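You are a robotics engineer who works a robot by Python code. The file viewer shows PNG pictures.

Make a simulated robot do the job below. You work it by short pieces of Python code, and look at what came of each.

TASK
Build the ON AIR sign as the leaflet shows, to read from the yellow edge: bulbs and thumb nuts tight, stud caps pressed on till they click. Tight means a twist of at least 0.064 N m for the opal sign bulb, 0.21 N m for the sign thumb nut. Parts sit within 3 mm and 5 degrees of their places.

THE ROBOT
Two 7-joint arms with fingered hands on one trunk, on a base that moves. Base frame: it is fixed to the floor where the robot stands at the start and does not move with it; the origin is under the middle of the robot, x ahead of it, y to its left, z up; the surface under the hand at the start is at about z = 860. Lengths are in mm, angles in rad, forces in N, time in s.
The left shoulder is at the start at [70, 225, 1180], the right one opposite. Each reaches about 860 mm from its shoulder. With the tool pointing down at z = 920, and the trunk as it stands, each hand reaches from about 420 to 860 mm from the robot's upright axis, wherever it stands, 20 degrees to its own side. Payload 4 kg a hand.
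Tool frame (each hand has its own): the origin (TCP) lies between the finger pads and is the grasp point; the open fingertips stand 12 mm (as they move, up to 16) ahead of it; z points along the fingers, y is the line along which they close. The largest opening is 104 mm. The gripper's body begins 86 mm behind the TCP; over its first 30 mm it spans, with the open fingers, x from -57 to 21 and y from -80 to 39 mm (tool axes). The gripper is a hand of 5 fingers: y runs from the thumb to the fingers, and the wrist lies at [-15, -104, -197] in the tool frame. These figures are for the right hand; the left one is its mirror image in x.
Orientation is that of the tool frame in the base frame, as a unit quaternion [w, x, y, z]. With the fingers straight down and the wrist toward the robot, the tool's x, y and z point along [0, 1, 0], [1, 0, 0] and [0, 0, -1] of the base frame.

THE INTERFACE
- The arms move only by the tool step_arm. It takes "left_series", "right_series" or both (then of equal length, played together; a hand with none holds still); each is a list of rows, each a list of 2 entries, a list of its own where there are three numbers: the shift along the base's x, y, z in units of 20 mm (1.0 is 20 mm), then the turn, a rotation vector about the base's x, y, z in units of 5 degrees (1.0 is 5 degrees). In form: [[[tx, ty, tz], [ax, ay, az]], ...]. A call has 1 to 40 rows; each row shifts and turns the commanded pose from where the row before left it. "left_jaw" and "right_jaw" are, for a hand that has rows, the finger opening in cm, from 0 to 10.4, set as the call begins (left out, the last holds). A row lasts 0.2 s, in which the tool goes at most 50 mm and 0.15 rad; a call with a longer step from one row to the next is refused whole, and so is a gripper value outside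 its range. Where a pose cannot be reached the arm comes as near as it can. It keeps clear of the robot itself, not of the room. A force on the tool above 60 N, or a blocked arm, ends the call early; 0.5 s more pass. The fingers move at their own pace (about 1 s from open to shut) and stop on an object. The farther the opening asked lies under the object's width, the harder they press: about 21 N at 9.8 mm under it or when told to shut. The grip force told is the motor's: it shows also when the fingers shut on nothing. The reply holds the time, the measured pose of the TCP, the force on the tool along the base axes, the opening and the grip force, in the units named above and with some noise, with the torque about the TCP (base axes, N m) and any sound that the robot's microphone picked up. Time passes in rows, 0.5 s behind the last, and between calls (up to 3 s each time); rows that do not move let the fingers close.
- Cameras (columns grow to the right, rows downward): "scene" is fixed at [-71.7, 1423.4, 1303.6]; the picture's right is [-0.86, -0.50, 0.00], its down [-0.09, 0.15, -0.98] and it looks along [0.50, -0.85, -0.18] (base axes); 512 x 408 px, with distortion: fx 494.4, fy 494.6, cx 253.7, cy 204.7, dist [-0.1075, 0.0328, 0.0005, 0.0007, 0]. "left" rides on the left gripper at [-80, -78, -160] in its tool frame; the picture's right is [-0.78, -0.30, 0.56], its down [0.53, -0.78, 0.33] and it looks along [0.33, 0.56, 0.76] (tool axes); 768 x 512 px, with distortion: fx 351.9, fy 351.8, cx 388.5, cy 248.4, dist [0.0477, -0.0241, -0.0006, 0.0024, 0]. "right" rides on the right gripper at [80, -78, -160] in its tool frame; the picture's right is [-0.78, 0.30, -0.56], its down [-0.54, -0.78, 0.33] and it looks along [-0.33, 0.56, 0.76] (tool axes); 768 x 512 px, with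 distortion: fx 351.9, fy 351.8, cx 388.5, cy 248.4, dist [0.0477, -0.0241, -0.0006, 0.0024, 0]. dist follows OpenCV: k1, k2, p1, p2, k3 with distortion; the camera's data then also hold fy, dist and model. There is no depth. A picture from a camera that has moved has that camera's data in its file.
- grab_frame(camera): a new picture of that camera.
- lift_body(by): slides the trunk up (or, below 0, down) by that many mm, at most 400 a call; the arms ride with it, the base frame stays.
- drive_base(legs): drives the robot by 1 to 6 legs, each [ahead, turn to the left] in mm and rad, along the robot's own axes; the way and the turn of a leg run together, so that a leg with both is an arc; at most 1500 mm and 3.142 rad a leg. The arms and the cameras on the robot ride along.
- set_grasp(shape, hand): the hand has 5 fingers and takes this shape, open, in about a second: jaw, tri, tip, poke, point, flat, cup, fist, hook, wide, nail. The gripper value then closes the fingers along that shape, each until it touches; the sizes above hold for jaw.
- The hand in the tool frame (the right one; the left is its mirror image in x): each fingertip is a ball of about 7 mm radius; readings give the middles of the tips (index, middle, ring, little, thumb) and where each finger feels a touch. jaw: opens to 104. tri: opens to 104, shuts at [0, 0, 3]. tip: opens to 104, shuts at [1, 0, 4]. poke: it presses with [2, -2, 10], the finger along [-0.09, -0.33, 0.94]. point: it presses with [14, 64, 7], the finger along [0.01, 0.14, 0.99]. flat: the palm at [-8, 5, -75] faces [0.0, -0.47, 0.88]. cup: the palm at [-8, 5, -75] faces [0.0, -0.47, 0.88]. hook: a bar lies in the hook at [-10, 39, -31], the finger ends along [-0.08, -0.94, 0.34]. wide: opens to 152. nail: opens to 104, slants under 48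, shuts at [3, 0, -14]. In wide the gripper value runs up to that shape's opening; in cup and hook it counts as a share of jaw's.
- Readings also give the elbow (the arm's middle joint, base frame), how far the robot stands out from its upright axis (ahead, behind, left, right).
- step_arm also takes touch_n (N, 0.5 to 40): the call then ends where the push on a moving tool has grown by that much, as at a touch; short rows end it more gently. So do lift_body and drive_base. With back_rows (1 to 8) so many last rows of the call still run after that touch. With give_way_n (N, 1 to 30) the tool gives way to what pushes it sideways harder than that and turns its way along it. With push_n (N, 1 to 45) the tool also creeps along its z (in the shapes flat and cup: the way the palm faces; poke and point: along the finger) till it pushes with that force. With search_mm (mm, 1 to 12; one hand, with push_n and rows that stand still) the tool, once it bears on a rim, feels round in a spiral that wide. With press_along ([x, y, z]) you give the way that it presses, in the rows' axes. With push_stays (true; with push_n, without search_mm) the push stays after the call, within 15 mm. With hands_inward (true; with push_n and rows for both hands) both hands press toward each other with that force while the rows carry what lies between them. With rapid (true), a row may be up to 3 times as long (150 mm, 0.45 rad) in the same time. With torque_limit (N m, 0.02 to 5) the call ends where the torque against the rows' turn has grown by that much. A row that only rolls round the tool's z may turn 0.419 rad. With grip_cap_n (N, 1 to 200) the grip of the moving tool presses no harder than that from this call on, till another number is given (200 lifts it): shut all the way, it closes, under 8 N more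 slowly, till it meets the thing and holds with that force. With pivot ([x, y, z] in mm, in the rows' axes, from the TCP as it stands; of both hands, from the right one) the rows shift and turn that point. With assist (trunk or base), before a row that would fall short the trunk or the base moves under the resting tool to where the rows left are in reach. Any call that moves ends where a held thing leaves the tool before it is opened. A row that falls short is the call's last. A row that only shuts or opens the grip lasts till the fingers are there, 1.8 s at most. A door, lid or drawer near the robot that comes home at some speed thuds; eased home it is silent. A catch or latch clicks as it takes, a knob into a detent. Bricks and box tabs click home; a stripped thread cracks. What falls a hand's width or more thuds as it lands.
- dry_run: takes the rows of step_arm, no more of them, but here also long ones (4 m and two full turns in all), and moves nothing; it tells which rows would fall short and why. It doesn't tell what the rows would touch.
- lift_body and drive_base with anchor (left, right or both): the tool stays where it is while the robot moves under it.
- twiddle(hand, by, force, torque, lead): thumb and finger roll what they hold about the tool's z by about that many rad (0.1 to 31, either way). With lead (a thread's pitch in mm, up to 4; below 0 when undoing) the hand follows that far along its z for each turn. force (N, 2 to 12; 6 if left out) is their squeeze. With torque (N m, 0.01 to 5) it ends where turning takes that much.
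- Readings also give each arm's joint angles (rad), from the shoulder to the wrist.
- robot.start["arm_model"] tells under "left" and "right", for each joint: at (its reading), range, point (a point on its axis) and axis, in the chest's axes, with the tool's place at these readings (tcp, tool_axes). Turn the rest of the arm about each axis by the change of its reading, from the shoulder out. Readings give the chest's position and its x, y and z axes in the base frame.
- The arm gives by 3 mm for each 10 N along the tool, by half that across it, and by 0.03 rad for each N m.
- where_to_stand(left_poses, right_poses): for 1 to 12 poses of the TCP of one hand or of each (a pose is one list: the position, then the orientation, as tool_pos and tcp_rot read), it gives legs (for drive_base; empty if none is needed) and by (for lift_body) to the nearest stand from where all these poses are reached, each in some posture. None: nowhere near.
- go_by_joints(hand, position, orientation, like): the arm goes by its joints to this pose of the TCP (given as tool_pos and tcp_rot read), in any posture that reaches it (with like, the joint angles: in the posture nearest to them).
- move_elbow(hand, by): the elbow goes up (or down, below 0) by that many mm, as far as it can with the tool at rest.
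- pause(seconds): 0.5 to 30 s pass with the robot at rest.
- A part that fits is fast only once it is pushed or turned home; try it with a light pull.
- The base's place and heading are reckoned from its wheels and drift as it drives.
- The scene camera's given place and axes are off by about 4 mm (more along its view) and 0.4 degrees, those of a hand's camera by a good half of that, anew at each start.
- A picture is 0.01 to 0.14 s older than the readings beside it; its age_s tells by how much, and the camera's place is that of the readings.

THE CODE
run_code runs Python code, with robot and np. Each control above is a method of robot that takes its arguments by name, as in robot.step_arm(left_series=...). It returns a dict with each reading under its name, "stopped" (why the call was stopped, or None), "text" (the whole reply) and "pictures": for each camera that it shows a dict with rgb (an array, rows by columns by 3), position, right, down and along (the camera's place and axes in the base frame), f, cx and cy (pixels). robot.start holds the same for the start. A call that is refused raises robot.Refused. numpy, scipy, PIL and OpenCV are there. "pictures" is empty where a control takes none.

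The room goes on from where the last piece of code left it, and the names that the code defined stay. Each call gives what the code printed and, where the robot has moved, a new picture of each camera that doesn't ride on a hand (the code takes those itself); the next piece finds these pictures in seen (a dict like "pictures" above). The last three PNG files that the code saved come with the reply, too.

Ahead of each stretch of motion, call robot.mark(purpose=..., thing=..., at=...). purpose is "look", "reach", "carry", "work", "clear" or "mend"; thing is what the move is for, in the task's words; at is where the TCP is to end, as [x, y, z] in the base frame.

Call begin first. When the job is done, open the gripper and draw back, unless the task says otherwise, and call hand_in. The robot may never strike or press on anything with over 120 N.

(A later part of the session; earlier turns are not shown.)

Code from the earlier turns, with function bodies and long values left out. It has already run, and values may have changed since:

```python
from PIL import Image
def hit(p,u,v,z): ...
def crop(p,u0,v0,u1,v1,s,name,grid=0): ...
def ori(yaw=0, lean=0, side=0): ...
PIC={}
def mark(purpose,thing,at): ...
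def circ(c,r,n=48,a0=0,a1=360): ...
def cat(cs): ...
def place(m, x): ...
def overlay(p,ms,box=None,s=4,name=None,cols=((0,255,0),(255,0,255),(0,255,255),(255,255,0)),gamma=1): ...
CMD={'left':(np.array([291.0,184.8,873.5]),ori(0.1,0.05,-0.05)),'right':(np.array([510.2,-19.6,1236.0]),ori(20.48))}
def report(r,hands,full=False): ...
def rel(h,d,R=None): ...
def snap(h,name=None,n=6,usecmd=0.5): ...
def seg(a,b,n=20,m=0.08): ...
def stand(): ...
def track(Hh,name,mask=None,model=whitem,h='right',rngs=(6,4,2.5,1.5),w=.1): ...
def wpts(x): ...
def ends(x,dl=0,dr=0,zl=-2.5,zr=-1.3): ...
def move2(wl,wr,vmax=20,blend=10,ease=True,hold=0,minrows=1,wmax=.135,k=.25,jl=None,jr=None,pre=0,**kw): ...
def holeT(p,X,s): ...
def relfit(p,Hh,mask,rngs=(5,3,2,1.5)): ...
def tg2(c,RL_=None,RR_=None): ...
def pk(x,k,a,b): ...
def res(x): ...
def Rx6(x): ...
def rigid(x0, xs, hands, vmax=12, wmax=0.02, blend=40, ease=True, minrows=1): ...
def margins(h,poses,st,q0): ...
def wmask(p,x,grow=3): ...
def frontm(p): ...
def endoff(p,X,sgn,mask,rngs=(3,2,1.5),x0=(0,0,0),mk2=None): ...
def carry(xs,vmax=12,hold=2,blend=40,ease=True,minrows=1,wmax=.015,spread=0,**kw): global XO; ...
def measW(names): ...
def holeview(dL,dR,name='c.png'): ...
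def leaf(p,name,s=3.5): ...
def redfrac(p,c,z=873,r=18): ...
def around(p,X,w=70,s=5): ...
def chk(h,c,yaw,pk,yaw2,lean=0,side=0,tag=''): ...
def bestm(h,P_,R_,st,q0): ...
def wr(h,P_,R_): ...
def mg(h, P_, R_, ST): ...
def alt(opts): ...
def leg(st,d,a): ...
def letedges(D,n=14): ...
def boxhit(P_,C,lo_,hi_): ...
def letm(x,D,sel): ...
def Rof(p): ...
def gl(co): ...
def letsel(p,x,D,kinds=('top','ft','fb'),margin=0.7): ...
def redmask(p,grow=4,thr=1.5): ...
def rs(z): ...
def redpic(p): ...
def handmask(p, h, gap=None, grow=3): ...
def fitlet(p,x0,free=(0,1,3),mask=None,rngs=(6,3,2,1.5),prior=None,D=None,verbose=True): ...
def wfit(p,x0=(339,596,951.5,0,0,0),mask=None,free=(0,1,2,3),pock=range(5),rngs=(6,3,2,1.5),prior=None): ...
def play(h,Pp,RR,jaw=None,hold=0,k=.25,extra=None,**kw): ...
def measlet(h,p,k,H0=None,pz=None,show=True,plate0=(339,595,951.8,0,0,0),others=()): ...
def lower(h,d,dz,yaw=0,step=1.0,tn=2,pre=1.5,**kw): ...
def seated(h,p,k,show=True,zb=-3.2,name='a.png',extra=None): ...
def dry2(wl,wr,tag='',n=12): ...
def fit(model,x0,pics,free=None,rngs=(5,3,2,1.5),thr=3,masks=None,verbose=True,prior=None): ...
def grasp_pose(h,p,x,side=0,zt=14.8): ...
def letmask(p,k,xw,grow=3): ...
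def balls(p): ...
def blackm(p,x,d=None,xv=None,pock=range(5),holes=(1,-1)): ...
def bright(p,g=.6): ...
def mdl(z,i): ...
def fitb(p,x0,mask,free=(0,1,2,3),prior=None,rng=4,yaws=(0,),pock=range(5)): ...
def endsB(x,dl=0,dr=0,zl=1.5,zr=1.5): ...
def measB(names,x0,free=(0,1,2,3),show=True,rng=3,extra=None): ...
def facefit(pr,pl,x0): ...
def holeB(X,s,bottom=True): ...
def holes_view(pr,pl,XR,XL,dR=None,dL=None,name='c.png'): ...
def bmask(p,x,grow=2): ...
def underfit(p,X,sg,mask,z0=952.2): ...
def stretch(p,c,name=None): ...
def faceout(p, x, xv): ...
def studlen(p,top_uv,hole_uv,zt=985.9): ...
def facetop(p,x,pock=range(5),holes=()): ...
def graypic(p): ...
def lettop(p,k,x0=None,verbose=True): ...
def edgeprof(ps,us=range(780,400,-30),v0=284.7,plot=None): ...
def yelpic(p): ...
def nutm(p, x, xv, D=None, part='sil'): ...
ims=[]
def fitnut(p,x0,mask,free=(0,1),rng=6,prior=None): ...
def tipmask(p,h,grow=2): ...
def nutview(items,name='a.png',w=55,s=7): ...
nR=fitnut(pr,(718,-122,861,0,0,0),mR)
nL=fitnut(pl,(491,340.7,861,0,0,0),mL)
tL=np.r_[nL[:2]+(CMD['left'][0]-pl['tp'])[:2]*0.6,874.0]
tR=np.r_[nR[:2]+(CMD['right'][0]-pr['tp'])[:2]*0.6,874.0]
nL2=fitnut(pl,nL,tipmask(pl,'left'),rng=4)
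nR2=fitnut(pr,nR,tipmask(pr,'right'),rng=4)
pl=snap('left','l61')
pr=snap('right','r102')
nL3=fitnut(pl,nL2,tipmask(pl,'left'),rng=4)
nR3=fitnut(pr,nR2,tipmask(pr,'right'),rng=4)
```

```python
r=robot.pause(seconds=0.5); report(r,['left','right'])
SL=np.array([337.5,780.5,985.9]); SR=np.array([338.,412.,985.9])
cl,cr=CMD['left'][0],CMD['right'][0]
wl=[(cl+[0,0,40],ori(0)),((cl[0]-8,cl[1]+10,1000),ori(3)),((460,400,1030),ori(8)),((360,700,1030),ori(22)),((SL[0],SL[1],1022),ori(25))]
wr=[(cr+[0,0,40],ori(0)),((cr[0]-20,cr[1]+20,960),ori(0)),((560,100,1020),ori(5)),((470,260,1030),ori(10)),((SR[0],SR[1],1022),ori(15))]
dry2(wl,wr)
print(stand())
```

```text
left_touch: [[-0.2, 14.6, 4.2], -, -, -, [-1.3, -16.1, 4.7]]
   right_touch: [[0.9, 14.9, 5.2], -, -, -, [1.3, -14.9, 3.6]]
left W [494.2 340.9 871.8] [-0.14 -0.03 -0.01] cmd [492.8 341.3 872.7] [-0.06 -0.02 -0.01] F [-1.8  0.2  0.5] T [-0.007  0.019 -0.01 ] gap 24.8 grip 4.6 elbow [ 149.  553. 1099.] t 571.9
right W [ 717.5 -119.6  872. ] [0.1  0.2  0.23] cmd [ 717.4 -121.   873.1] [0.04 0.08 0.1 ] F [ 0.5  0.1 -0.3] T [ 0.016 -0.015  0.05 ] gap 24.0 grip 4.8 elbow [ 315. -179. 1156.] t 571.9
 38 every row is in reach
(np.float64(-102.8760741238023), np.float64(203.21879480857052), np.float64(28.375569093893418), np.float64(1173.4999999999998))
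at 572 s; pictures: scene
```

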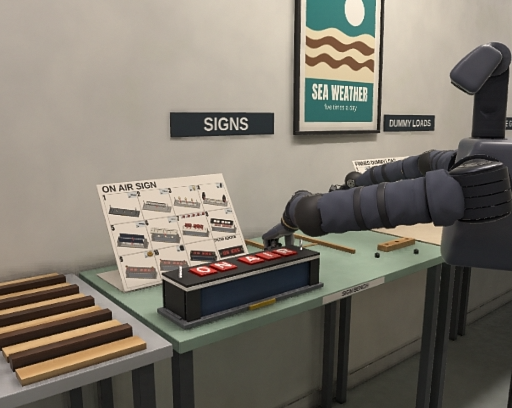

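```python
wl=[(cl+[0,0,40],ori(0)),((cl[0]-8,cl[1]+10,990),ori(3)),((455,410,1040),ori(8)),((365,690,1045),ori(22)),((SL[0],SL[1],1040),ori(25))]
wr=[(cr+[0,0,40],ori(0)),((cr[0]-20,cr[1]+20,960),ori(0)),((560,100,1025),ori(5)),((470,260,1045),ori(10)),((SR[0],SR[1],1040),ori(15))]
dry2(wl,wr)
mark('carry','sign thumb nuts',(SR[0],SR[1],1040))
r=move2(wl,wr,vmax=32,blend=30)
pl=snap('left','l62'); pr=snap('right','r103'); print(pl['tp'],pr['tp'],pl['tips'],pr['tips'])
a=crop(pl,350,255,510,395,5,None,20); b=crop(pr,270,255,430,395,5,None,20)
Image.fromarray(np.hstack([a,b])).save('a.png')
Image.fromarray(np.vstack([pl['rgb'],pr['rgb']])).save('b.png')
```

```text
38 every row is in reach
   left_touch: [[-0.4, 16.0, 4.4], -, -, -, [-1.1, -14.0, 3.5]]
   right_touch: [[1.9, 14.2, 3.9], -, -, -, [1.6, -16.3, 3.2]]
left W [ 338.2  781.2 1041.3] [25.02  0.09  0.09] cmd [ 337.6  780.8 1040.3] [25.01  0.02  0.02] F [-0.1  0.1 -0.9] T [0.019 0.007 0.02 ] gap 23.6 grip 4.5 elbow [ -66.  755. 1168.] t 577.4
right W [ 339.7  412.8 1040.9] [15.    0.1   0.11] cmd [ 338.1  412.1 1040.2] [15.    0.02  0.03] F [ 0.8 -0.4 -0.7] T [0.021 0.029 0.   ] gap 25.5 grip 4.3 elbow [ 383.   95. 1250.] t 577.4
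[ 338.15598943  781.22569279 1041.34953531] [ 339.73973745  412.84782159 1040.87165368] [[-0.1, 21.0, 4.5], [8.9, -3.1, -56.1], [25.0, -5.2, -63.1], [36.5, -5.4, -69.3], [-0.5, -20.1, 2.9]] [[0.1, 19.2, 4.0], [-8.8, -2.2, -56.8], [-25.2, -4.3, -63.3], [-35.5, -6.2, -68.7], [-0.4, -21.1, 3.0]]
at 577 s; pictures: scene, a.png, b.png
```

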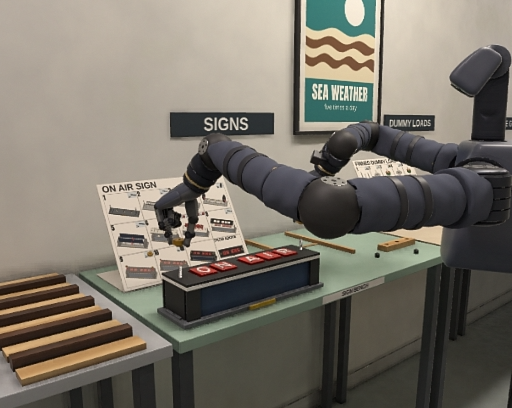

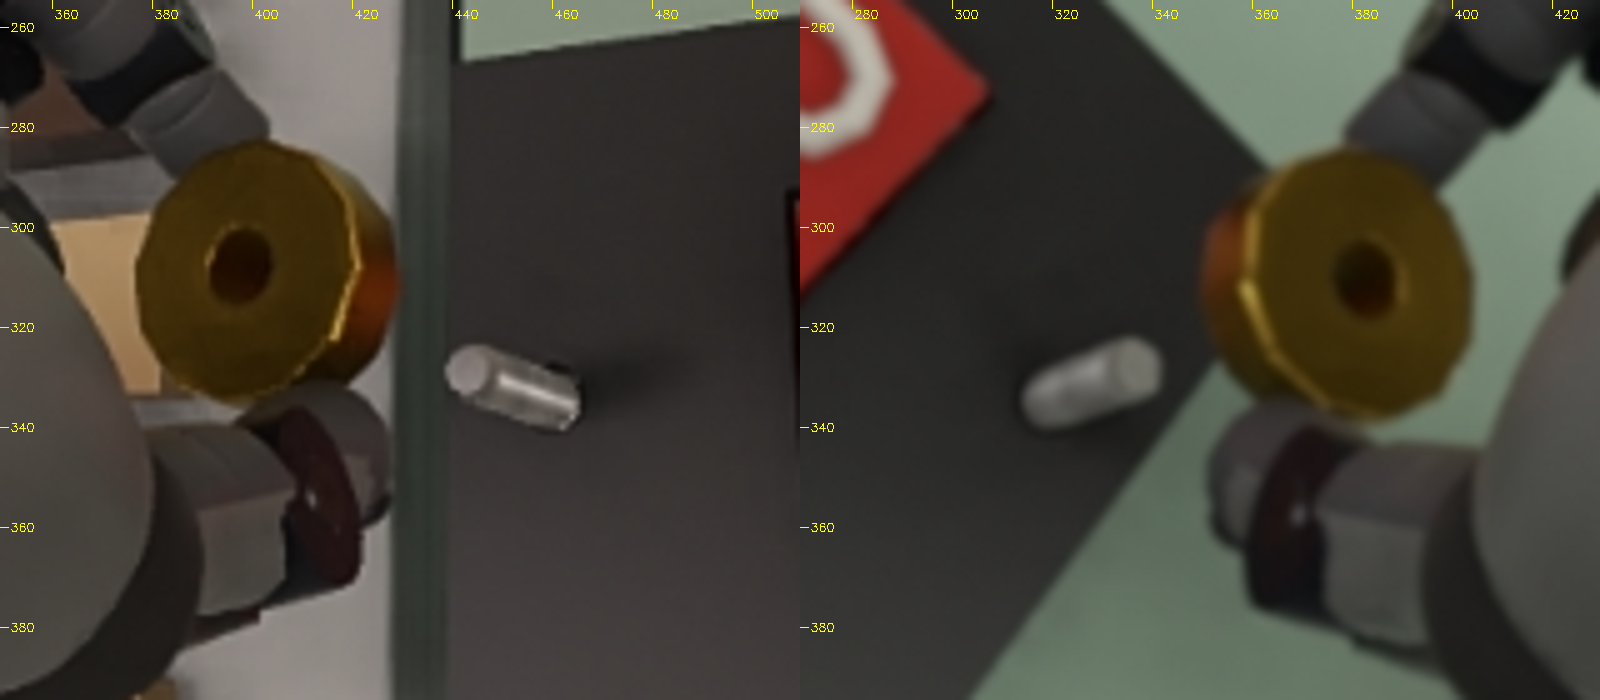

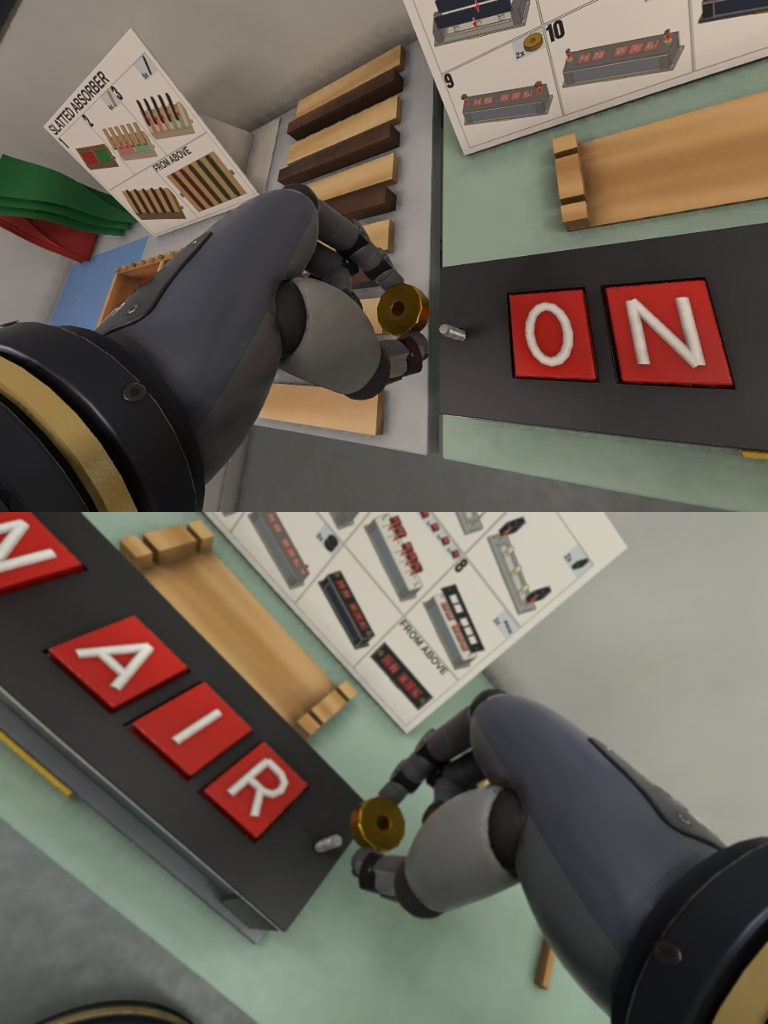

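```python
def studm(p,x,xv,r=4.0,L=26):
    C=p['position']-np.array(xv[:3]); a=np.degrees(np.arctan2(C[1],C[0]))
    cs=[circ((0,0,-.3),r-.35,16,a+100,a+260)]
    for s in(-1,1):
        t=np.radians(a+s*88); cs.append(seg((r*np.cos(t),r*np.sin(t),-2),(r*np.cos(t),r*np.sin(t),-L),14))
    return place(cat(cs),np.r_[x[:3],0,0,0])
def fitstud(p,x0,free=(0,1),mask=None):
    x0=np.r_[x0[:3],0,0,0]; b=bright(p)
    return fit(lambda x,i:studm(b,x,x0),x0,[b],free=free,rngs=(3,2,1.5),thr=4,masks=None if mask is None else [mask])
sL0=hit(pl,(442.6,329.0),985.9); sR0=hit(pr,(336.8,328.3),985.9); print(sL0,sR0)
print('bases',hit(pl,(461,334.5),957.7),hit(pr,(318.5,335),957.7))
sL=fitstud(pl,np.ravel(sL0)); sR=fitstud(pr,np.ravel(sR0))
def nutin(p,h,t,free=(0,1),prior=None):
    x0=np.r_[p['tp']+p['tR']@np.array(t),0,0,0]
    return fitnut(p,x0,tipmask(p,h,1),free=free,rng=3,prior=prior)
nL4=nutin(pl,'left',(-.9,1.3,11.2)); nR4=nutin(pr,'right',(-.5,.6,10.8))
for p,n_,s_ in((pl,nL4,sL),(pr,nR4,sR)): print(p['tR'].T@(n_[:3]-p['tp']),'stud-nut',s_[:3]-n_[:3])
ims=[]
for p,n_,s_,box in((pl,nL4,sL,[370,270,480,350]),(pr,nR4,sR,[305,270,415,350])):
    ims.append(overlay(bright(p,.7),[nutm(p,n_,n_),nutm(p,n_,n_,part='hole'),studm(p,s_,s_),nutm(p,n_,n_,part='rim')],box,7))
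Image.fromarray(np.hstack(ims)).save('a.png')
```

```text
Traceback (most recent call last):
  File "code239", line 10, in <module>
    sL0=hit(pl,(442.6,329.0),985.9); sR0=hit(pr,(336.8,328.3),985.9); print(sL0,sR0)
TypeError: hit() missing 1 required positional argument: 'z'
at 577 s; pictures: none, as the robot has not moved
```

```python
sL0=hit(pl,442.6,329.0,985.9); sR0=hit(pr,336.8,328.3,985.9); print(sL0,sR0)
print('bases',hit(pl,461,334.5,957.7),hit(pr,318.5,335,957.7))
sL=fitstud(pl,np.ravel(sL0)); sR=fitstud(pr,np.ravel(sR0))
def nutin(p,h,t,free=(0,1),prior=None):
    x0=np.r_[p['tp']+p['tR']@np.array(t),0,0,0]
    return fitnut(p,x0,tipmask(p,h,1),free=free,rng=3,prior=prior)
nL4=nutin(pl,'left',(-.9,1.3,11.2)); nR4=nutin(pr,'right',(-.5,.6,10.8))
for p,n_,s_ in((pl,nL4,sL),(pr,nR4,sR)): print(p['tR'].T@(n_[:3]-p['tp']),'stud-nut',s_[:3]-n_[:3])
ims=[]
for p,n_,s_,box in((pl,nL4,sL,[370,270,480,350]),(pr,nR4,sR,[305,270,415,350])):
    ims.append(overlay(bright(p,.7),[nutm(p,n_,n_),nutm(p,n_,n_,part='hole'),studm(p,s_,s_),nutm(p,n_,n_,part='rim')],box,7))
Image.fromarray(np.hstack(ims)).save('a.png')
```

```text
[337.39989053 780.94187256 985.9       ] [339.45626433 412.91697287 985.9       ]
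bases [337.83689295 780.07426484 957.7       ] [338.93870407 413.21613176 957.7       ]
fit [337.42 780.13 985.9    0.     0.     0.  ] n [44] med 0.1 sd [0.08 0.16]
fit [339.69 412.83 985.9    0.     0.     0.  ] n [44] med 0.3 sd [0.13 0.14]
fit [ 340.03  781.   1030.15    0.      0.      0.  ] n [50, 24] med 0.35 sd [0.11 0.1 ]
fit [ 339.61  413.65 1030.07    0.      0.      0.  ] n [48, 24] med 0.29 sd [0.09 0.09]
[-1.0149082   1.58837629 11.20025264] stud-nut [ -2.61454344  -0.87100266 -44.25007833]
[ 0.78399706  0.06358101 10.8016509 ] stud-nut [  0.07668859  -0.81869363 -44.17170214]
at 577 s; pictures: a.png
```

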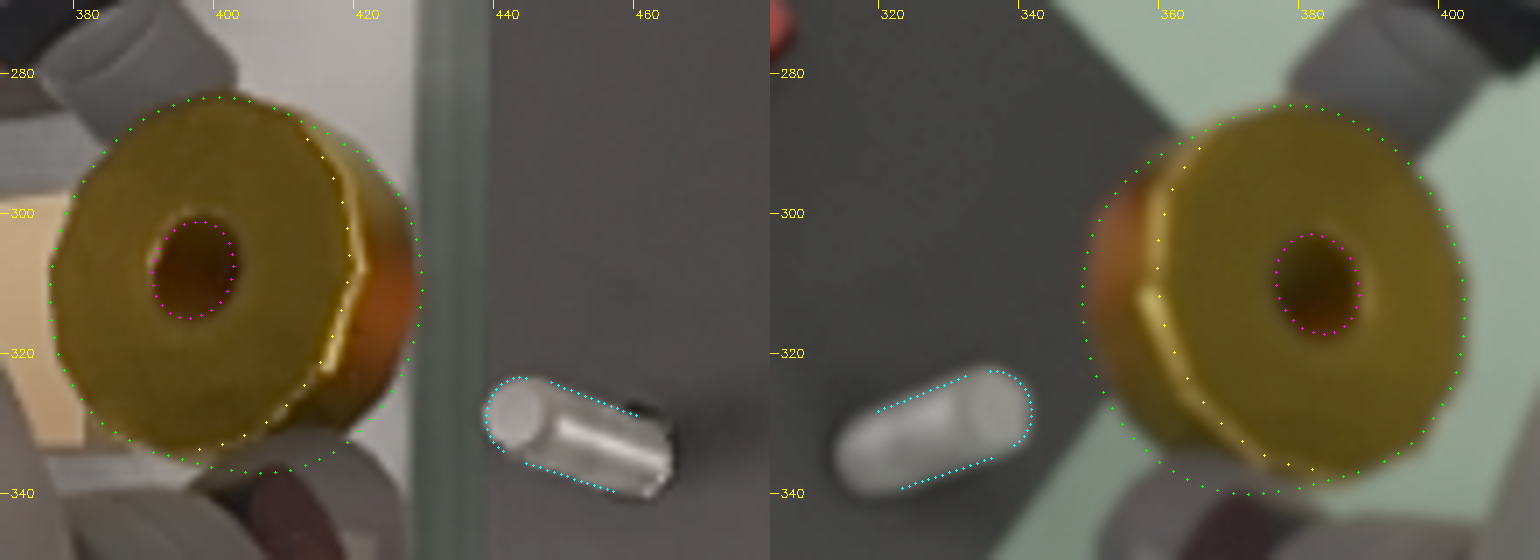

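```python
dL=sL[:3]-nL4[:3]; dR=sR[:3]-nR4[:3]
tl=CMD['left'][0]+dL+[0,0,6]; tr=CMD['right'][0]+dR+[0,0,6]
mark('carry','sign thumb nuts',tr)
r=move2([(tl+[0,0,15],None),(tl,None)],[(tr+[0,0,15],None),(tr,None)],vmax=10,blend=6)
pl=snap('left','l63'); pr=snap('right','r104'); print(pl['tp'],pr['tp'])
nL5=nutin(pl,'left',(-1,1.6,11.2)); nR5=nutin(pr,'right',(.8,0,10.8))
ims=[]
for p,n_,s_,box in((pl,nL5,sL,[370,270,480,350]),(pr,nR5,sR,[305,270,415,350])):
    print(p['tR'].T@(n_[:3]-p['tp']),s_[:3]-n_[:3])
    ims.append(overlay(bright(p,.7),[nutm(p,n_,n_),nutm(p,n_,n_,part='hole'),studm(p,s_,s_),place(circ((0,0,-28.2),4,20),s_)],box,7))
Image.fromarray(np.hstack(ims)).save('a.png')
ps=snap('scene'); crop(ps,150,230,340,340,8,'c.png');
```

```text
left_touch: [[-1.3, 16.1, 3.2], -, -, -, [-0.9, -14.4, 3.1]]
   right_touch: [[0.6, 13.7, 3.6], -, -, -, [1.2, -16.1, 2.9]]
left W [ 334.8  779.5 1001.8] [25.08  0.23  0.19] cmd [ 335.   779.9 1001.9] [25.02  0.08  0.06] F [-0.   0.6 -0.9] T [-0.039  0.018 -0.01 ] gap 23.6 grip 4.6 elbow [ -72.  756. 1158.] t 579.0
right W [ 337.2  411.9 1002.5] [15.11 -0.04  0.13] cmd [ 338.1  411.3 1002.1] [15.03  0.01  0.05] F [-0.3 -0.1 -0.1] T [-0.002 -0.022  0.01 ] gap 25.5 grip 4.7 elbow [ 388.   96. 1235.] t 579.0
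[ 334.75601718  779.48356007 1001.78098188] [ 337.19452319  411.90824371 1002.46408251]
fit [336.77 779.21 990.58   0.     0.     0.  ] n [49, 24] med 0.37 sd [0.12 0.1 ]
fit [336.96 412.61 991.67   0.     0.     0.  ] n [45, 24] med 0.3 sd [0.1  0.08]
[-1.13699441  1.66076239 11.19980248] [ 0.64954615  0.92054459 -4.6844332 ]
[ 0.71344553 -0.04074218 10.79983287] [ 2.73137312  0.22023089 -5.76592528]
at 579 s; pictures: scene, a.png, c.png
```

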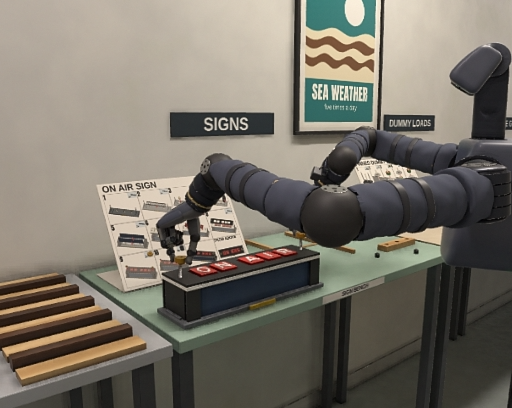

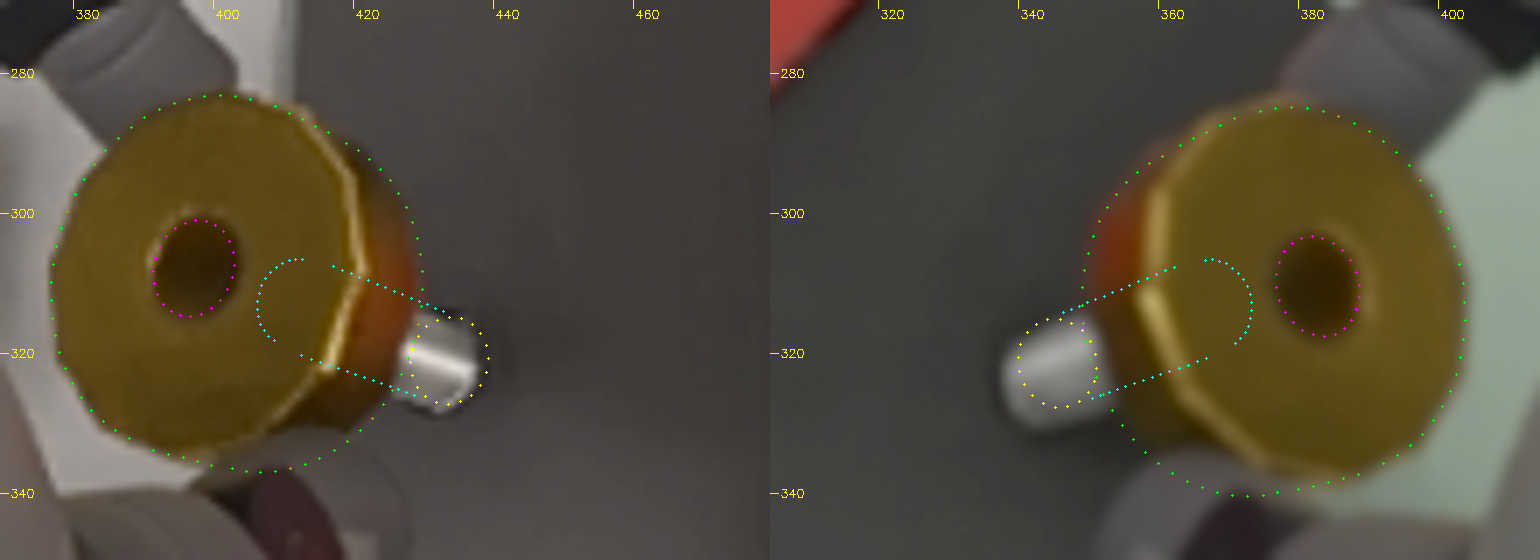

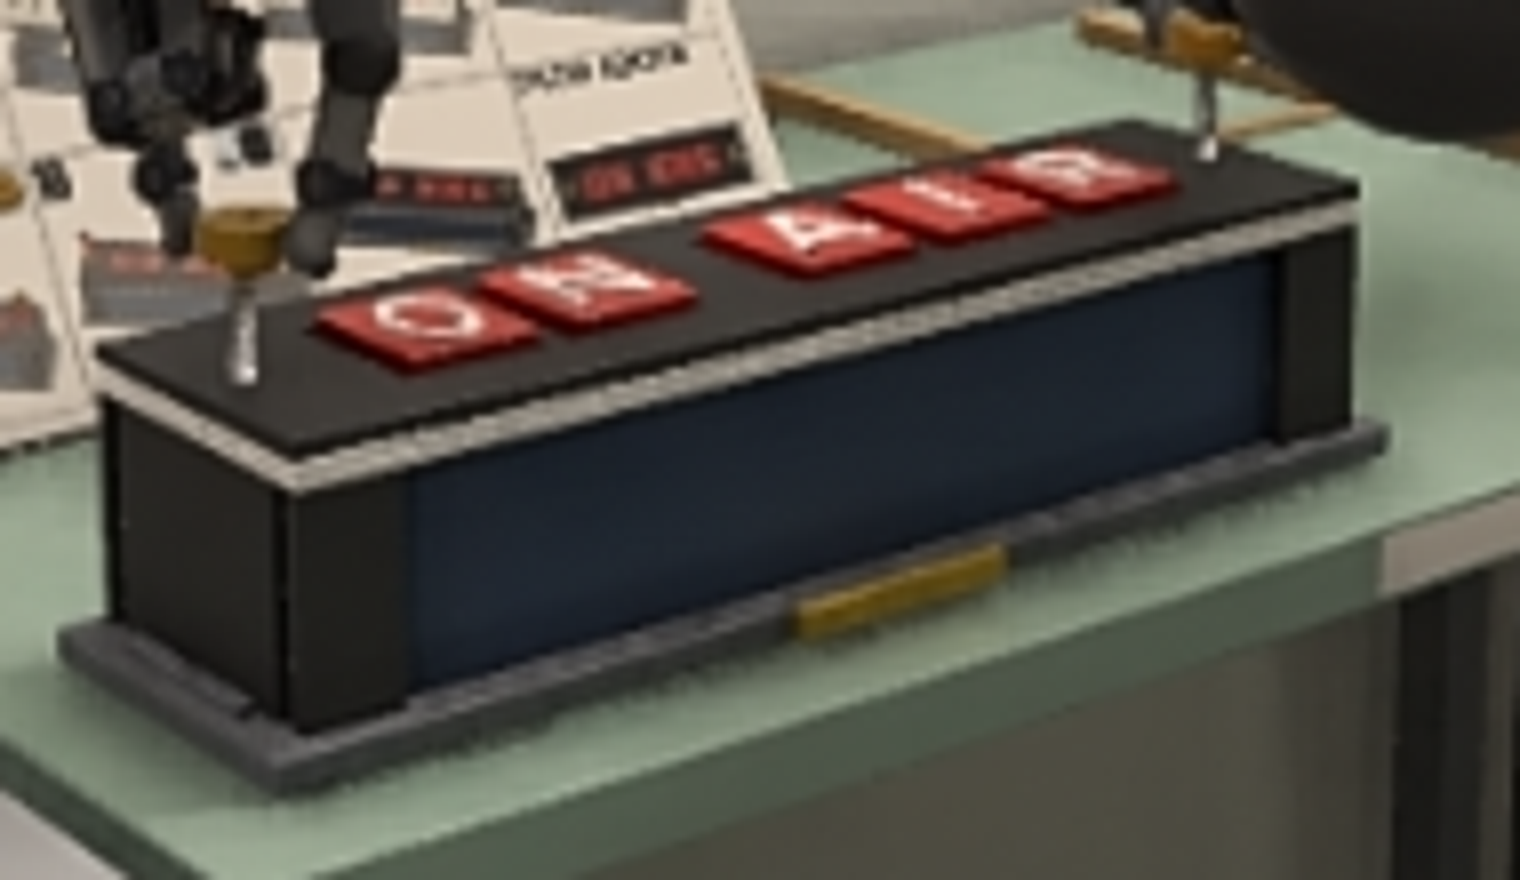

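```python
def basem(p,x,xv,r=4.0):
    C=p['position']-np.array(xv[:3]); a=np.degrees(np.arctan2(C[1],C[0]))
    cs=[circ((0,0,0.3),r,14,a-85,a+85)]
    for s in(-1,1):
        t=np.radians(a+s*88); cs.append(seg((r*np.cos(t),r*np.sin(t),1),(r*np.cos(t),r*np.sin(t),5),5))
    return place(cat(cs),np.r_[x[:3],0,0,0])
def fitbase(p,x0):
    x0=np.r_[x0[:3],0,0,0]; b=bright(p)
    return fit(lambda x,i:basem(b,x,x0),x0,[b],free=(0,1),rngs=(2,1.5),thr=4)
bL=fitbase(pl,hit(pl,432.3,322,957.7)); bR=fitbase(pr,hit(pr,343.8,324.5,957.7))
bL0=fitbase(PIC['l62'],np.r_[sL[:2],957.7]); bR0=fitbase(PIC['r103'],np.r_[sR[:2],957.7])
print('top-base before',sL[:2]-bL0[:2],sR[:2]-bR0[:2])
print('base-nut',bL[:2]-nL5[:2],bR[:2]-nR5[:2])
ims=[]
for p,b_,box in((pl,bL,[410,300,460,345]),(pr,bR,[320,300,370,345])):
    ims.append(overlay(bright(p,.7),[basem(p,b_,b_)],box,14))
Image.fromarray(np.hstack(ims)).save('a.png')
a=crop(ps,165,245,197,285,20,None); b=crop(ps,285,220,317,260,20,None); Image.fromarray(np.hstack([a,b])).save('c.png')
```

```text
fit [337.   781.07 957.7    0.     0.     0.  ] n [24] med 0.14 sd [0.11 0.18]
fit [337.25 412.87 957.7    0.     0.     0.  ] n [24] med 0.07 sd [0.12 0.1 ]
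fit [337.58 780.56 957.7    0.     0.     0.  ] n [24] med 0.11 sd [0.13 0.16]
fit [339.65 412.97 957.7    0.     0.     0.  ] n [24] med 0.16 sd [0.15 0.14]
top-base before [-0.16680347 -0.42900394] [ 0.03619392 -0.1441499 ]
base-nut [0.23022799 1.86139739] [0.29635677 0.25986438]
at 579 s; pictures: a.png, c.png
```

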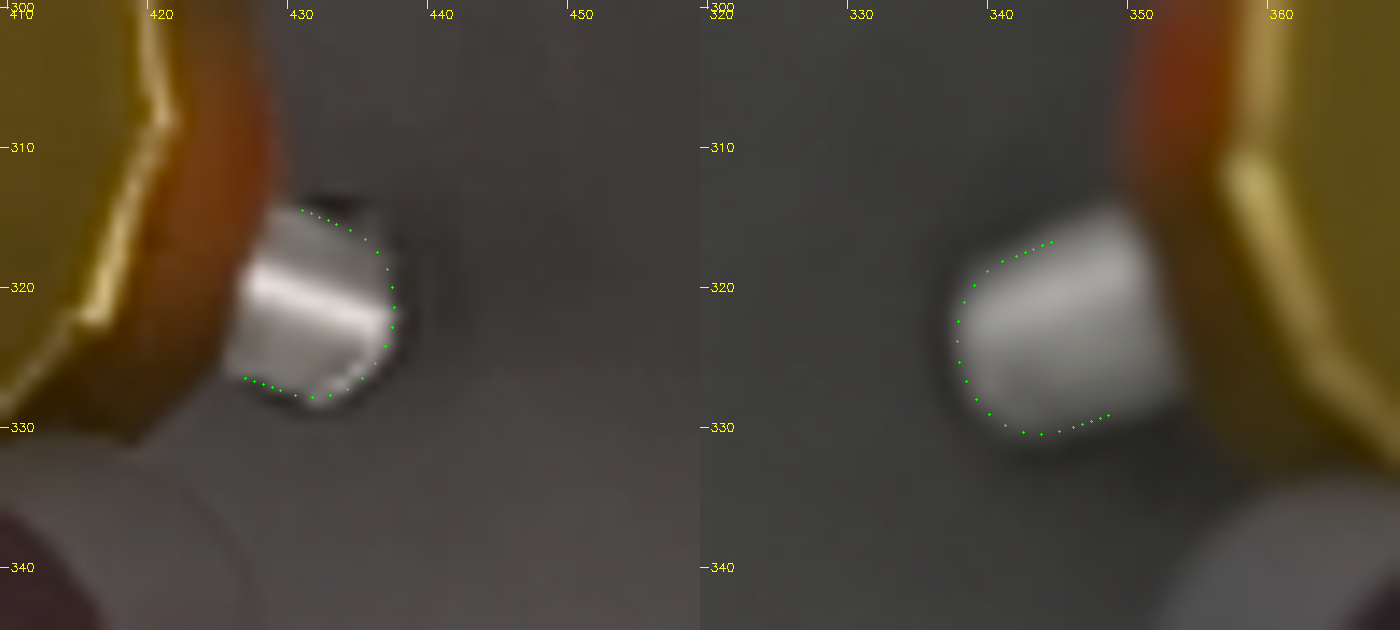

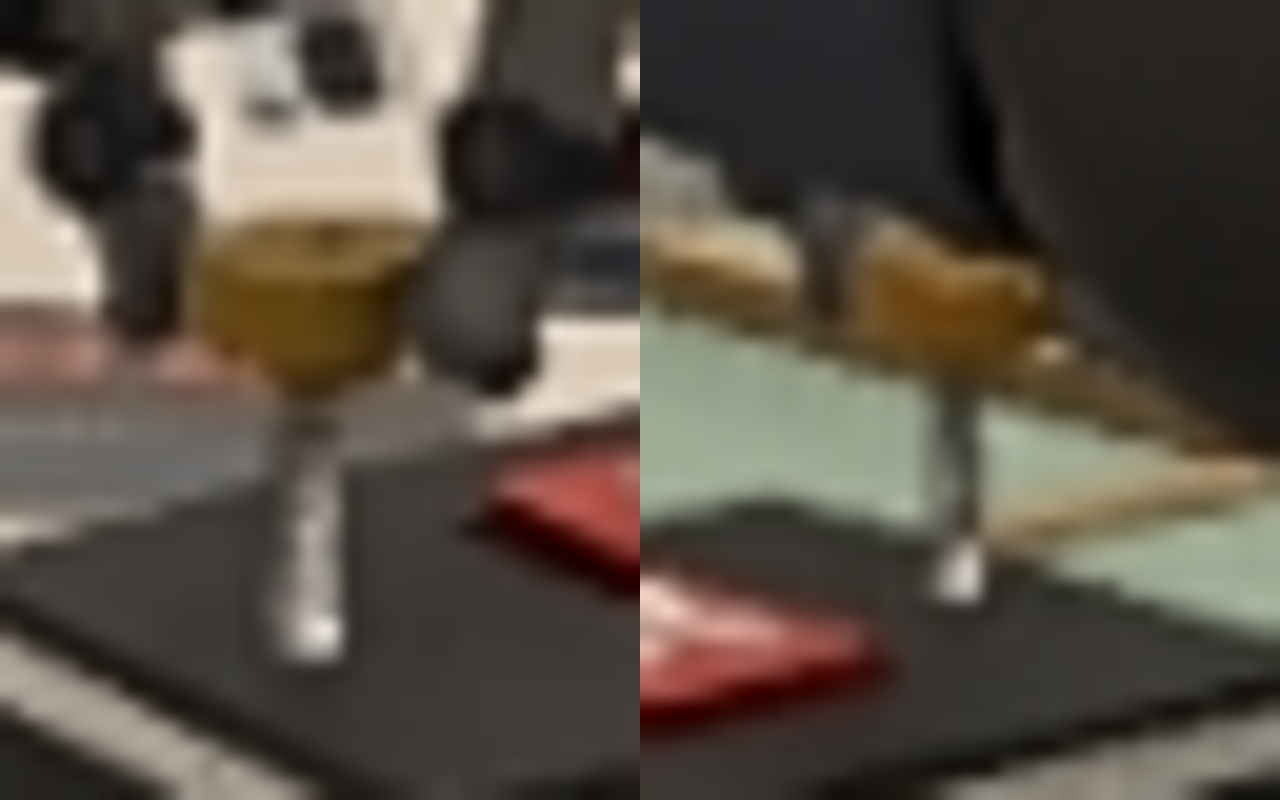

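```python
mark('carry','sign thumb nut',CMD['right'][0]+[0,0,-30])
r=lower('right',(0.3,0.2),32,step=1.5,tn=2,pre=1.5)
pr=snap('right','r105'); print(pr['tp'])
nR6=nutin(pr,'right',(.7,0,10.8)); print(pr['tR'].T@(nR6[:3]-pr['tp']))
overlay(bright(pr,.7),[nutm(pr,nR6,nR6),nutm(pr,nR6,nR6,part='hole')],[320,260,440,360],9,'a.png');
ps=snap('scene'); a=crop(ps,165,245,197,285,20,None); b=crop(ps,285,220,317,260,20,None); Image.fromarray(np.hstack([a,b])).save('c.png')
```

```text
left_touch: [[-1.0, 14.6, 4.4], -, -, -, [-0.9, -15.1, 2.5]]
   right_touch: [[1.0, 14.4, 3.8], -, -, -, [1.6, -14.5, 3.2]]
   stopped in row 20 (right hand): the force on the tool changed by as much as was asked; the commanded pose now lies on the row's line, as far along as the tool got
right W [339.4 411.2 976.6] [15.02  0.07  0.06] cmd [338.5 411.4 976.2] [15.03  0.02  0.06] F [ 0.6  0.7 -1.3] T [0.049 0.04  0.02 ] gap 25.6 grip 4.4 elbow [ 387.   98. 1219.] t 583.5
[339.42101618 411.21977172 976.6034565 ]
fit [339.53 412.11 965.8    0.     0.     0.  ] n [46, 22] med 0.36 sd [0.1 0.1]
[ 0.82477818  0.32124635 10.8005125 ]
at 584 s; pictures: scene, a.png, c.png
```

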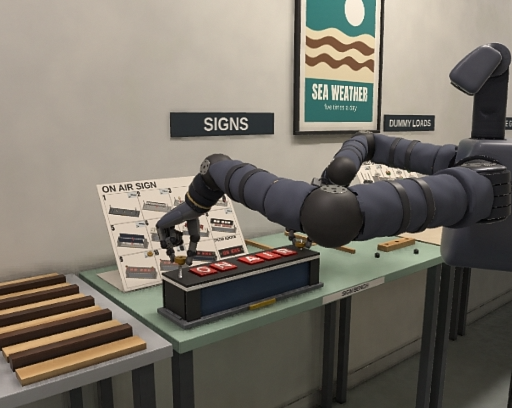

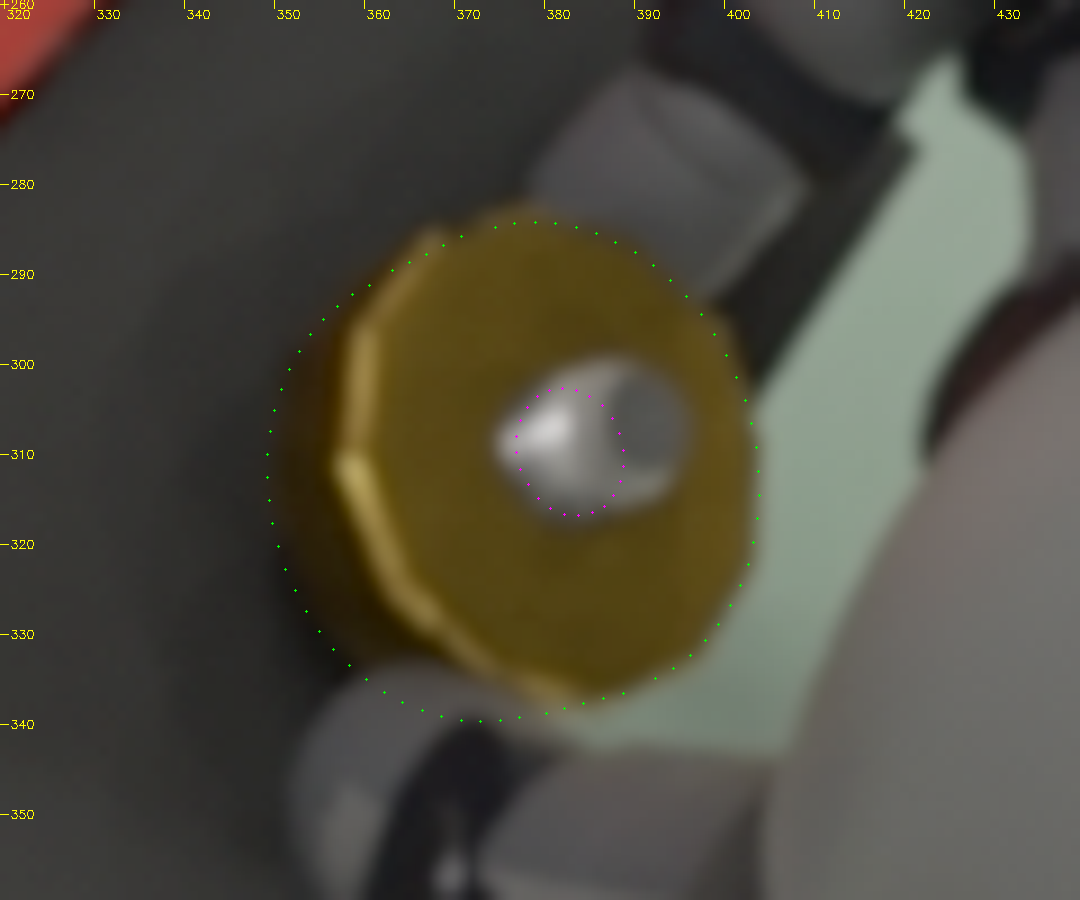

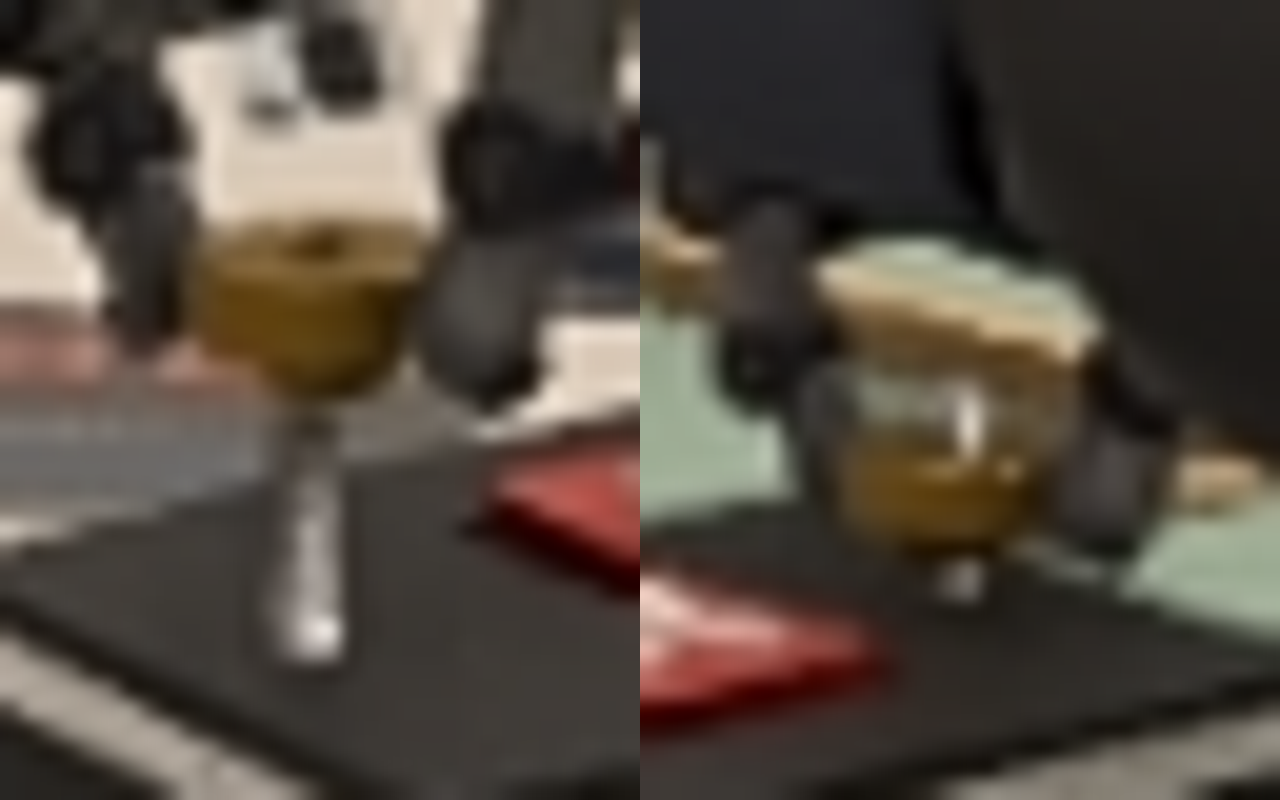

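```python
mark('carry','sign thumb nut',CMD['left'][0]+[0,0,-27])
r=lower('left',(0.2,1.5),32,step=1.5,tn=2.5,pre=1.5)
pl=snap('left','l64'); print(pl['tp'])
nL6=nutin(pl,'left',(-1,1.6,11.2)); print(pl['tR'].T@(nL6[:3]-pl['tp']))
overlay(bright(pl,.7),[nutm(pl,nL6,nL6),nutm(pl,nL6,nL6,part='hole')],[345,260,465,360],9,'a.png');
ps=snap('scene'); a=crop(ps,165,245,197,285,20,None); b=crop(ps,285,220,317,260,20,None); Image.fromarray(np.hstack([a,b])).save('c.png')
```

```text
left_touch: [[-1.1, 15.8, 3.8], -, -, -, [-0.8, -15.1, 3.1]]
   right_touch: [[0.8, 14.4, 4.3], -, -, -, [1.2, -14.9, 2.8]]
   stopped in row 6 (left hand): the force on the tool changed by as much as was asked; the commanded pose now lies on the row's line, as far along as the tool got
left W [336.4 781.9 997.6] [24.94  0.23  0.06] cmd [335.4 781.7 996.6] [25.    0.11  0.06] F [ 0.3  1.3 -1. ] T [-0.006 -0.013  0.02 ] gap 24.5 grip 5.3 elbow [ -75.  753. 1155.] t 585.3
[336.4437573  781.89076544 997.59108696]
fit [338.36 781.23 986.4    0.     0.     0.  ] n [48, 19] med 0.35 sd [0.11 0.09]
[-1.42298409  1.41623759 11.19884943]
at 585 s; pictures: scene, a.png, c.png
```

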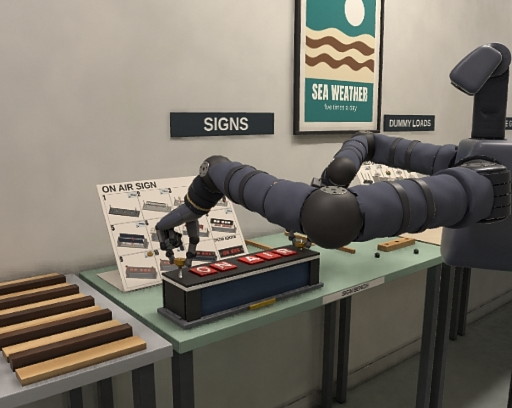

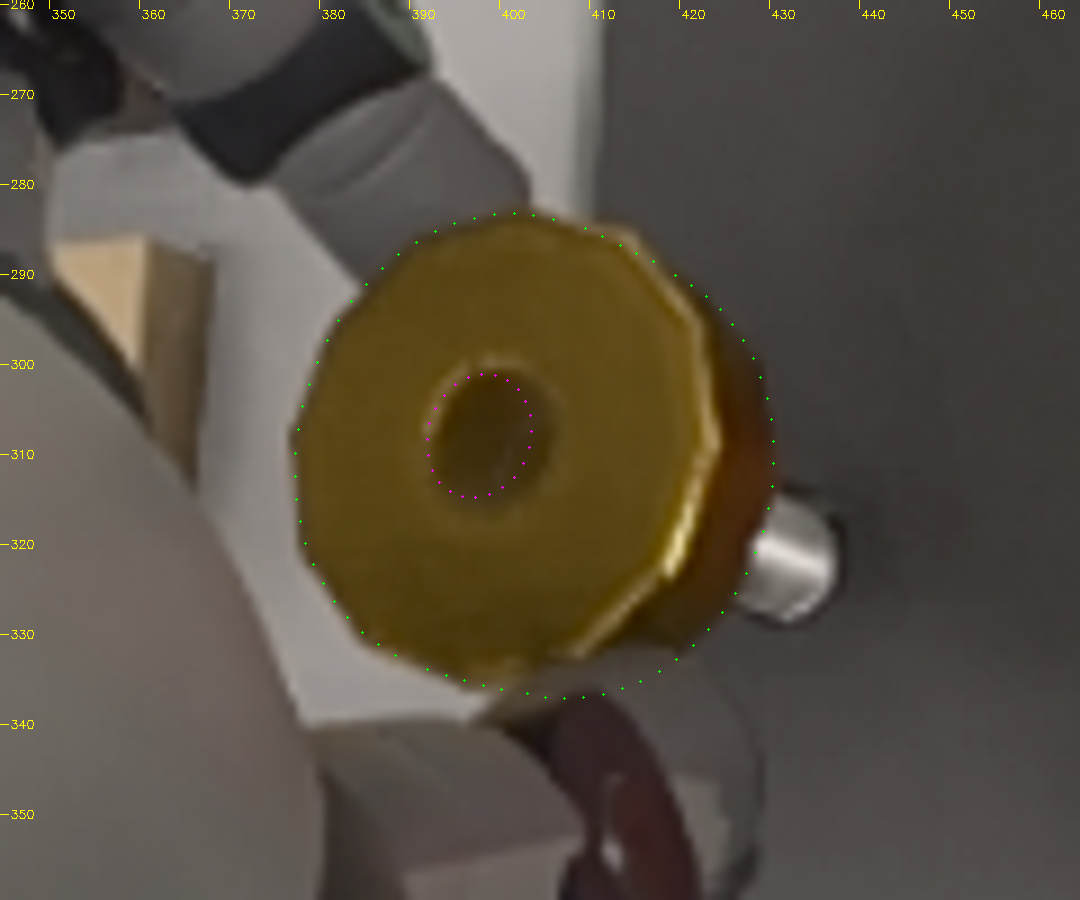

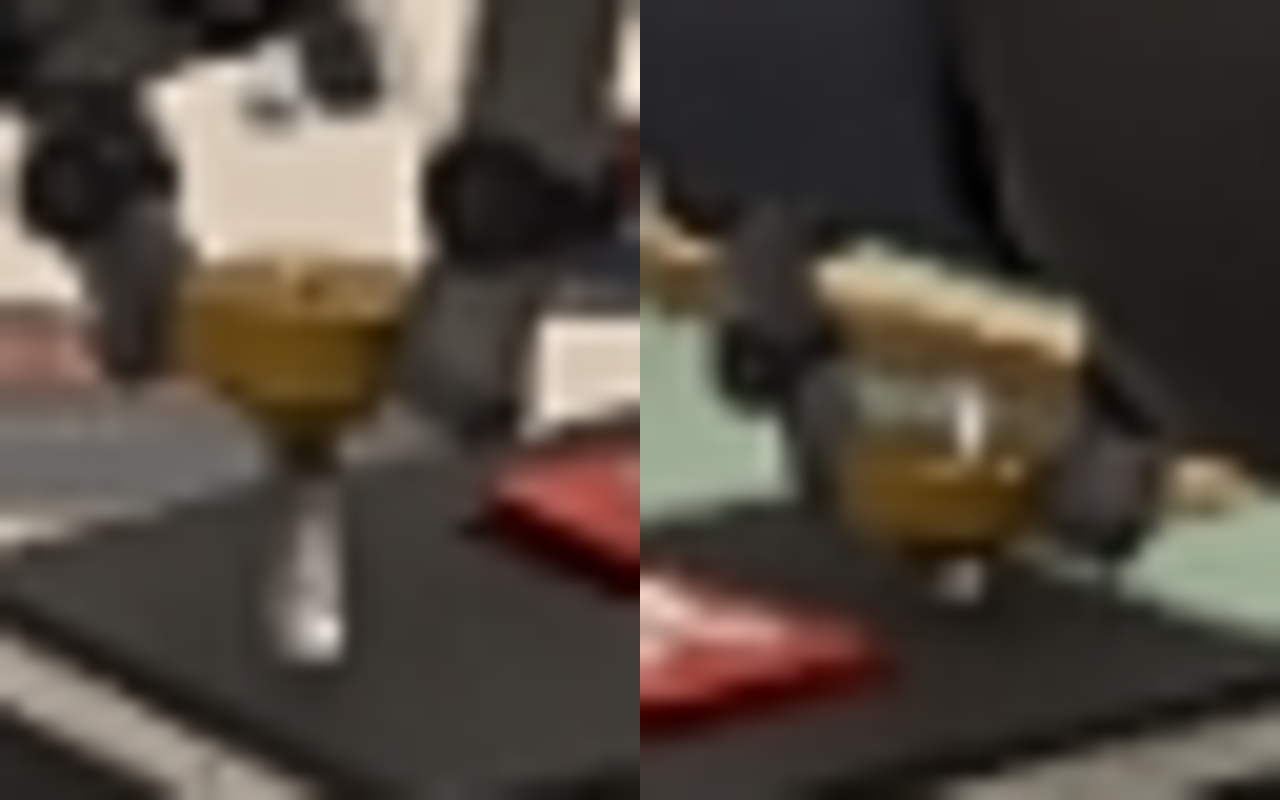

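```python
print('scene right',ps['right'],ps['position'])
bL2=fitbase(pl,hit(pl,431.5,322,957.7))
# nut model with collar: top disc only
def nutm2(p,x,xv,part='sil',r=14.25,H=12,hd=9.5,rh=4.1):
    # x: centre of the pinch level (7 mm above the underside), tilt x[4:6]
    C=Rx6(np.r_[xv[:3],0,xv[4:6]]).T@(p['position']-np.array(xv[:3])); a=np.degrees(np.arctan2(C[1],C[0])); x=np.r_[x[:3],0,x[4:6]]
    if part=='hole': return place(circ((0,0,H-7),rh,24),x)
    if part=='rim': return place(circ((0,0,H-7-.4),r-.5,16,a-60,a+60),x)
    cs=[circ((0,0,H-7.3),r-.2,30,a+92,a+268),circ((0,0,H-7-hd),r-.2,30,a-82,a+82)]
    return place(cat(cs),x)
def fitnut2(p,h,x0,free=(0,1,4,5),hd=9.5):
    q=yelpic(p); b=bright(p); m=tipmask(p,h,1)
    return fit(lambda x,i:nutm2(q,x,x0,part=('sil','hole')[i],hd=hd),x0,[q,b],free=free,masks=[m,m],rngs=(3,2,1.5),thr=4)
ims=[]
for nm,h in (('l61','left'),('l63','left'),('l64','left'),('r102','right'),('r104','right')):
    p=PIC[nm]; x0=np.r_[p['tp']+p['tR']@np.array([-1 if h=='left' else .5,1.3 if h=='left' else 0,4.2]),0,0,0]
    x=fitnut2(p,h,x0,hd=11); R_=Rx6(x); print(nm,'tool',p['tR'].T@(x[:3]-p['tp']),'axis W',R_[:,2],'bottom',x[:3]-7*R_[:,2])
    if h=='left': ims.append(overlay(bright(p,.6),[nutm2(p,x,x,hd=11),nutm2(p,x,x,'hole'),nutm2(p,x,x,'rim')],[370,275,445,345],7))
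Image.fromarray(np.hstack(ims)).save('a.png')
```

```text
scene right [-0.6327906  -0.77432297  0.0000148 ] [-567.48148076 1310.86409278 1303.6       ]
fit [337.87 781.52 957.7    0.     0.     0.  ] n [24] med 0.15 sd [0.11 0.17]
fit [495.32 339.88 867.99   0.    -1.45   0.97] n [41, 24] med 0.25 sd [0.11 0.08 1.35 1.11]
l61 tool [-1.06239102  1.13484824  4.20000645] axis W [-0.02535802 -0.01694753  0.99953477] bottom [495.49856437 339.99521663 860.9938074 ]
fit [336.75 779.07 997.58   0.    -0.     1.11] n [40, 24] med 0.2 sd [0.12 0.08 1.38 0.95]
l63 tool [-1.23979941  1.6158711   4.20051291] axis W [-0.00002756 -0.01929097  0.99981391] bottom [336.75504129 779.20029404 990.58441034]
fit [338.25 780.82 993.4    0.    -2.17   6.32] n [42, 24] med 0.26 sd [0.13 0.09 1.54 1.06]
l64 tool [-1.7368999   1.16972302  4.19875828] axis W [-0.03757691 -0.1100824   0.99321188] bottom [338.51342885 781.59050908 986.44288724]
fit [ 717.95 -120.31  867.56    0.     -8.83   -1.21] n [41, 19] med 0.28 sd [0.11 0.1  1.64 1.79]
r102 tool [-0.49306528  0.4929089   4.19787067] axis W [-0.15345618  0.02117164  0.98792862] bottom [ 719.02166488 -120.45553648  860.64020884]
fit [337.43 412.52 998.27   0.    -0.68   2.08] n [41, 24] med 0.45 sd [0.12 0.14 1.22 1.51]
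r104 tool [0.51907399 0.38598624 4.19976897] axis W [-0.01185423 -0.03624515  0.99927262] bottom [337.50947859 412.77210944 991.27031872]
at 585 s; pictures: a.png
```

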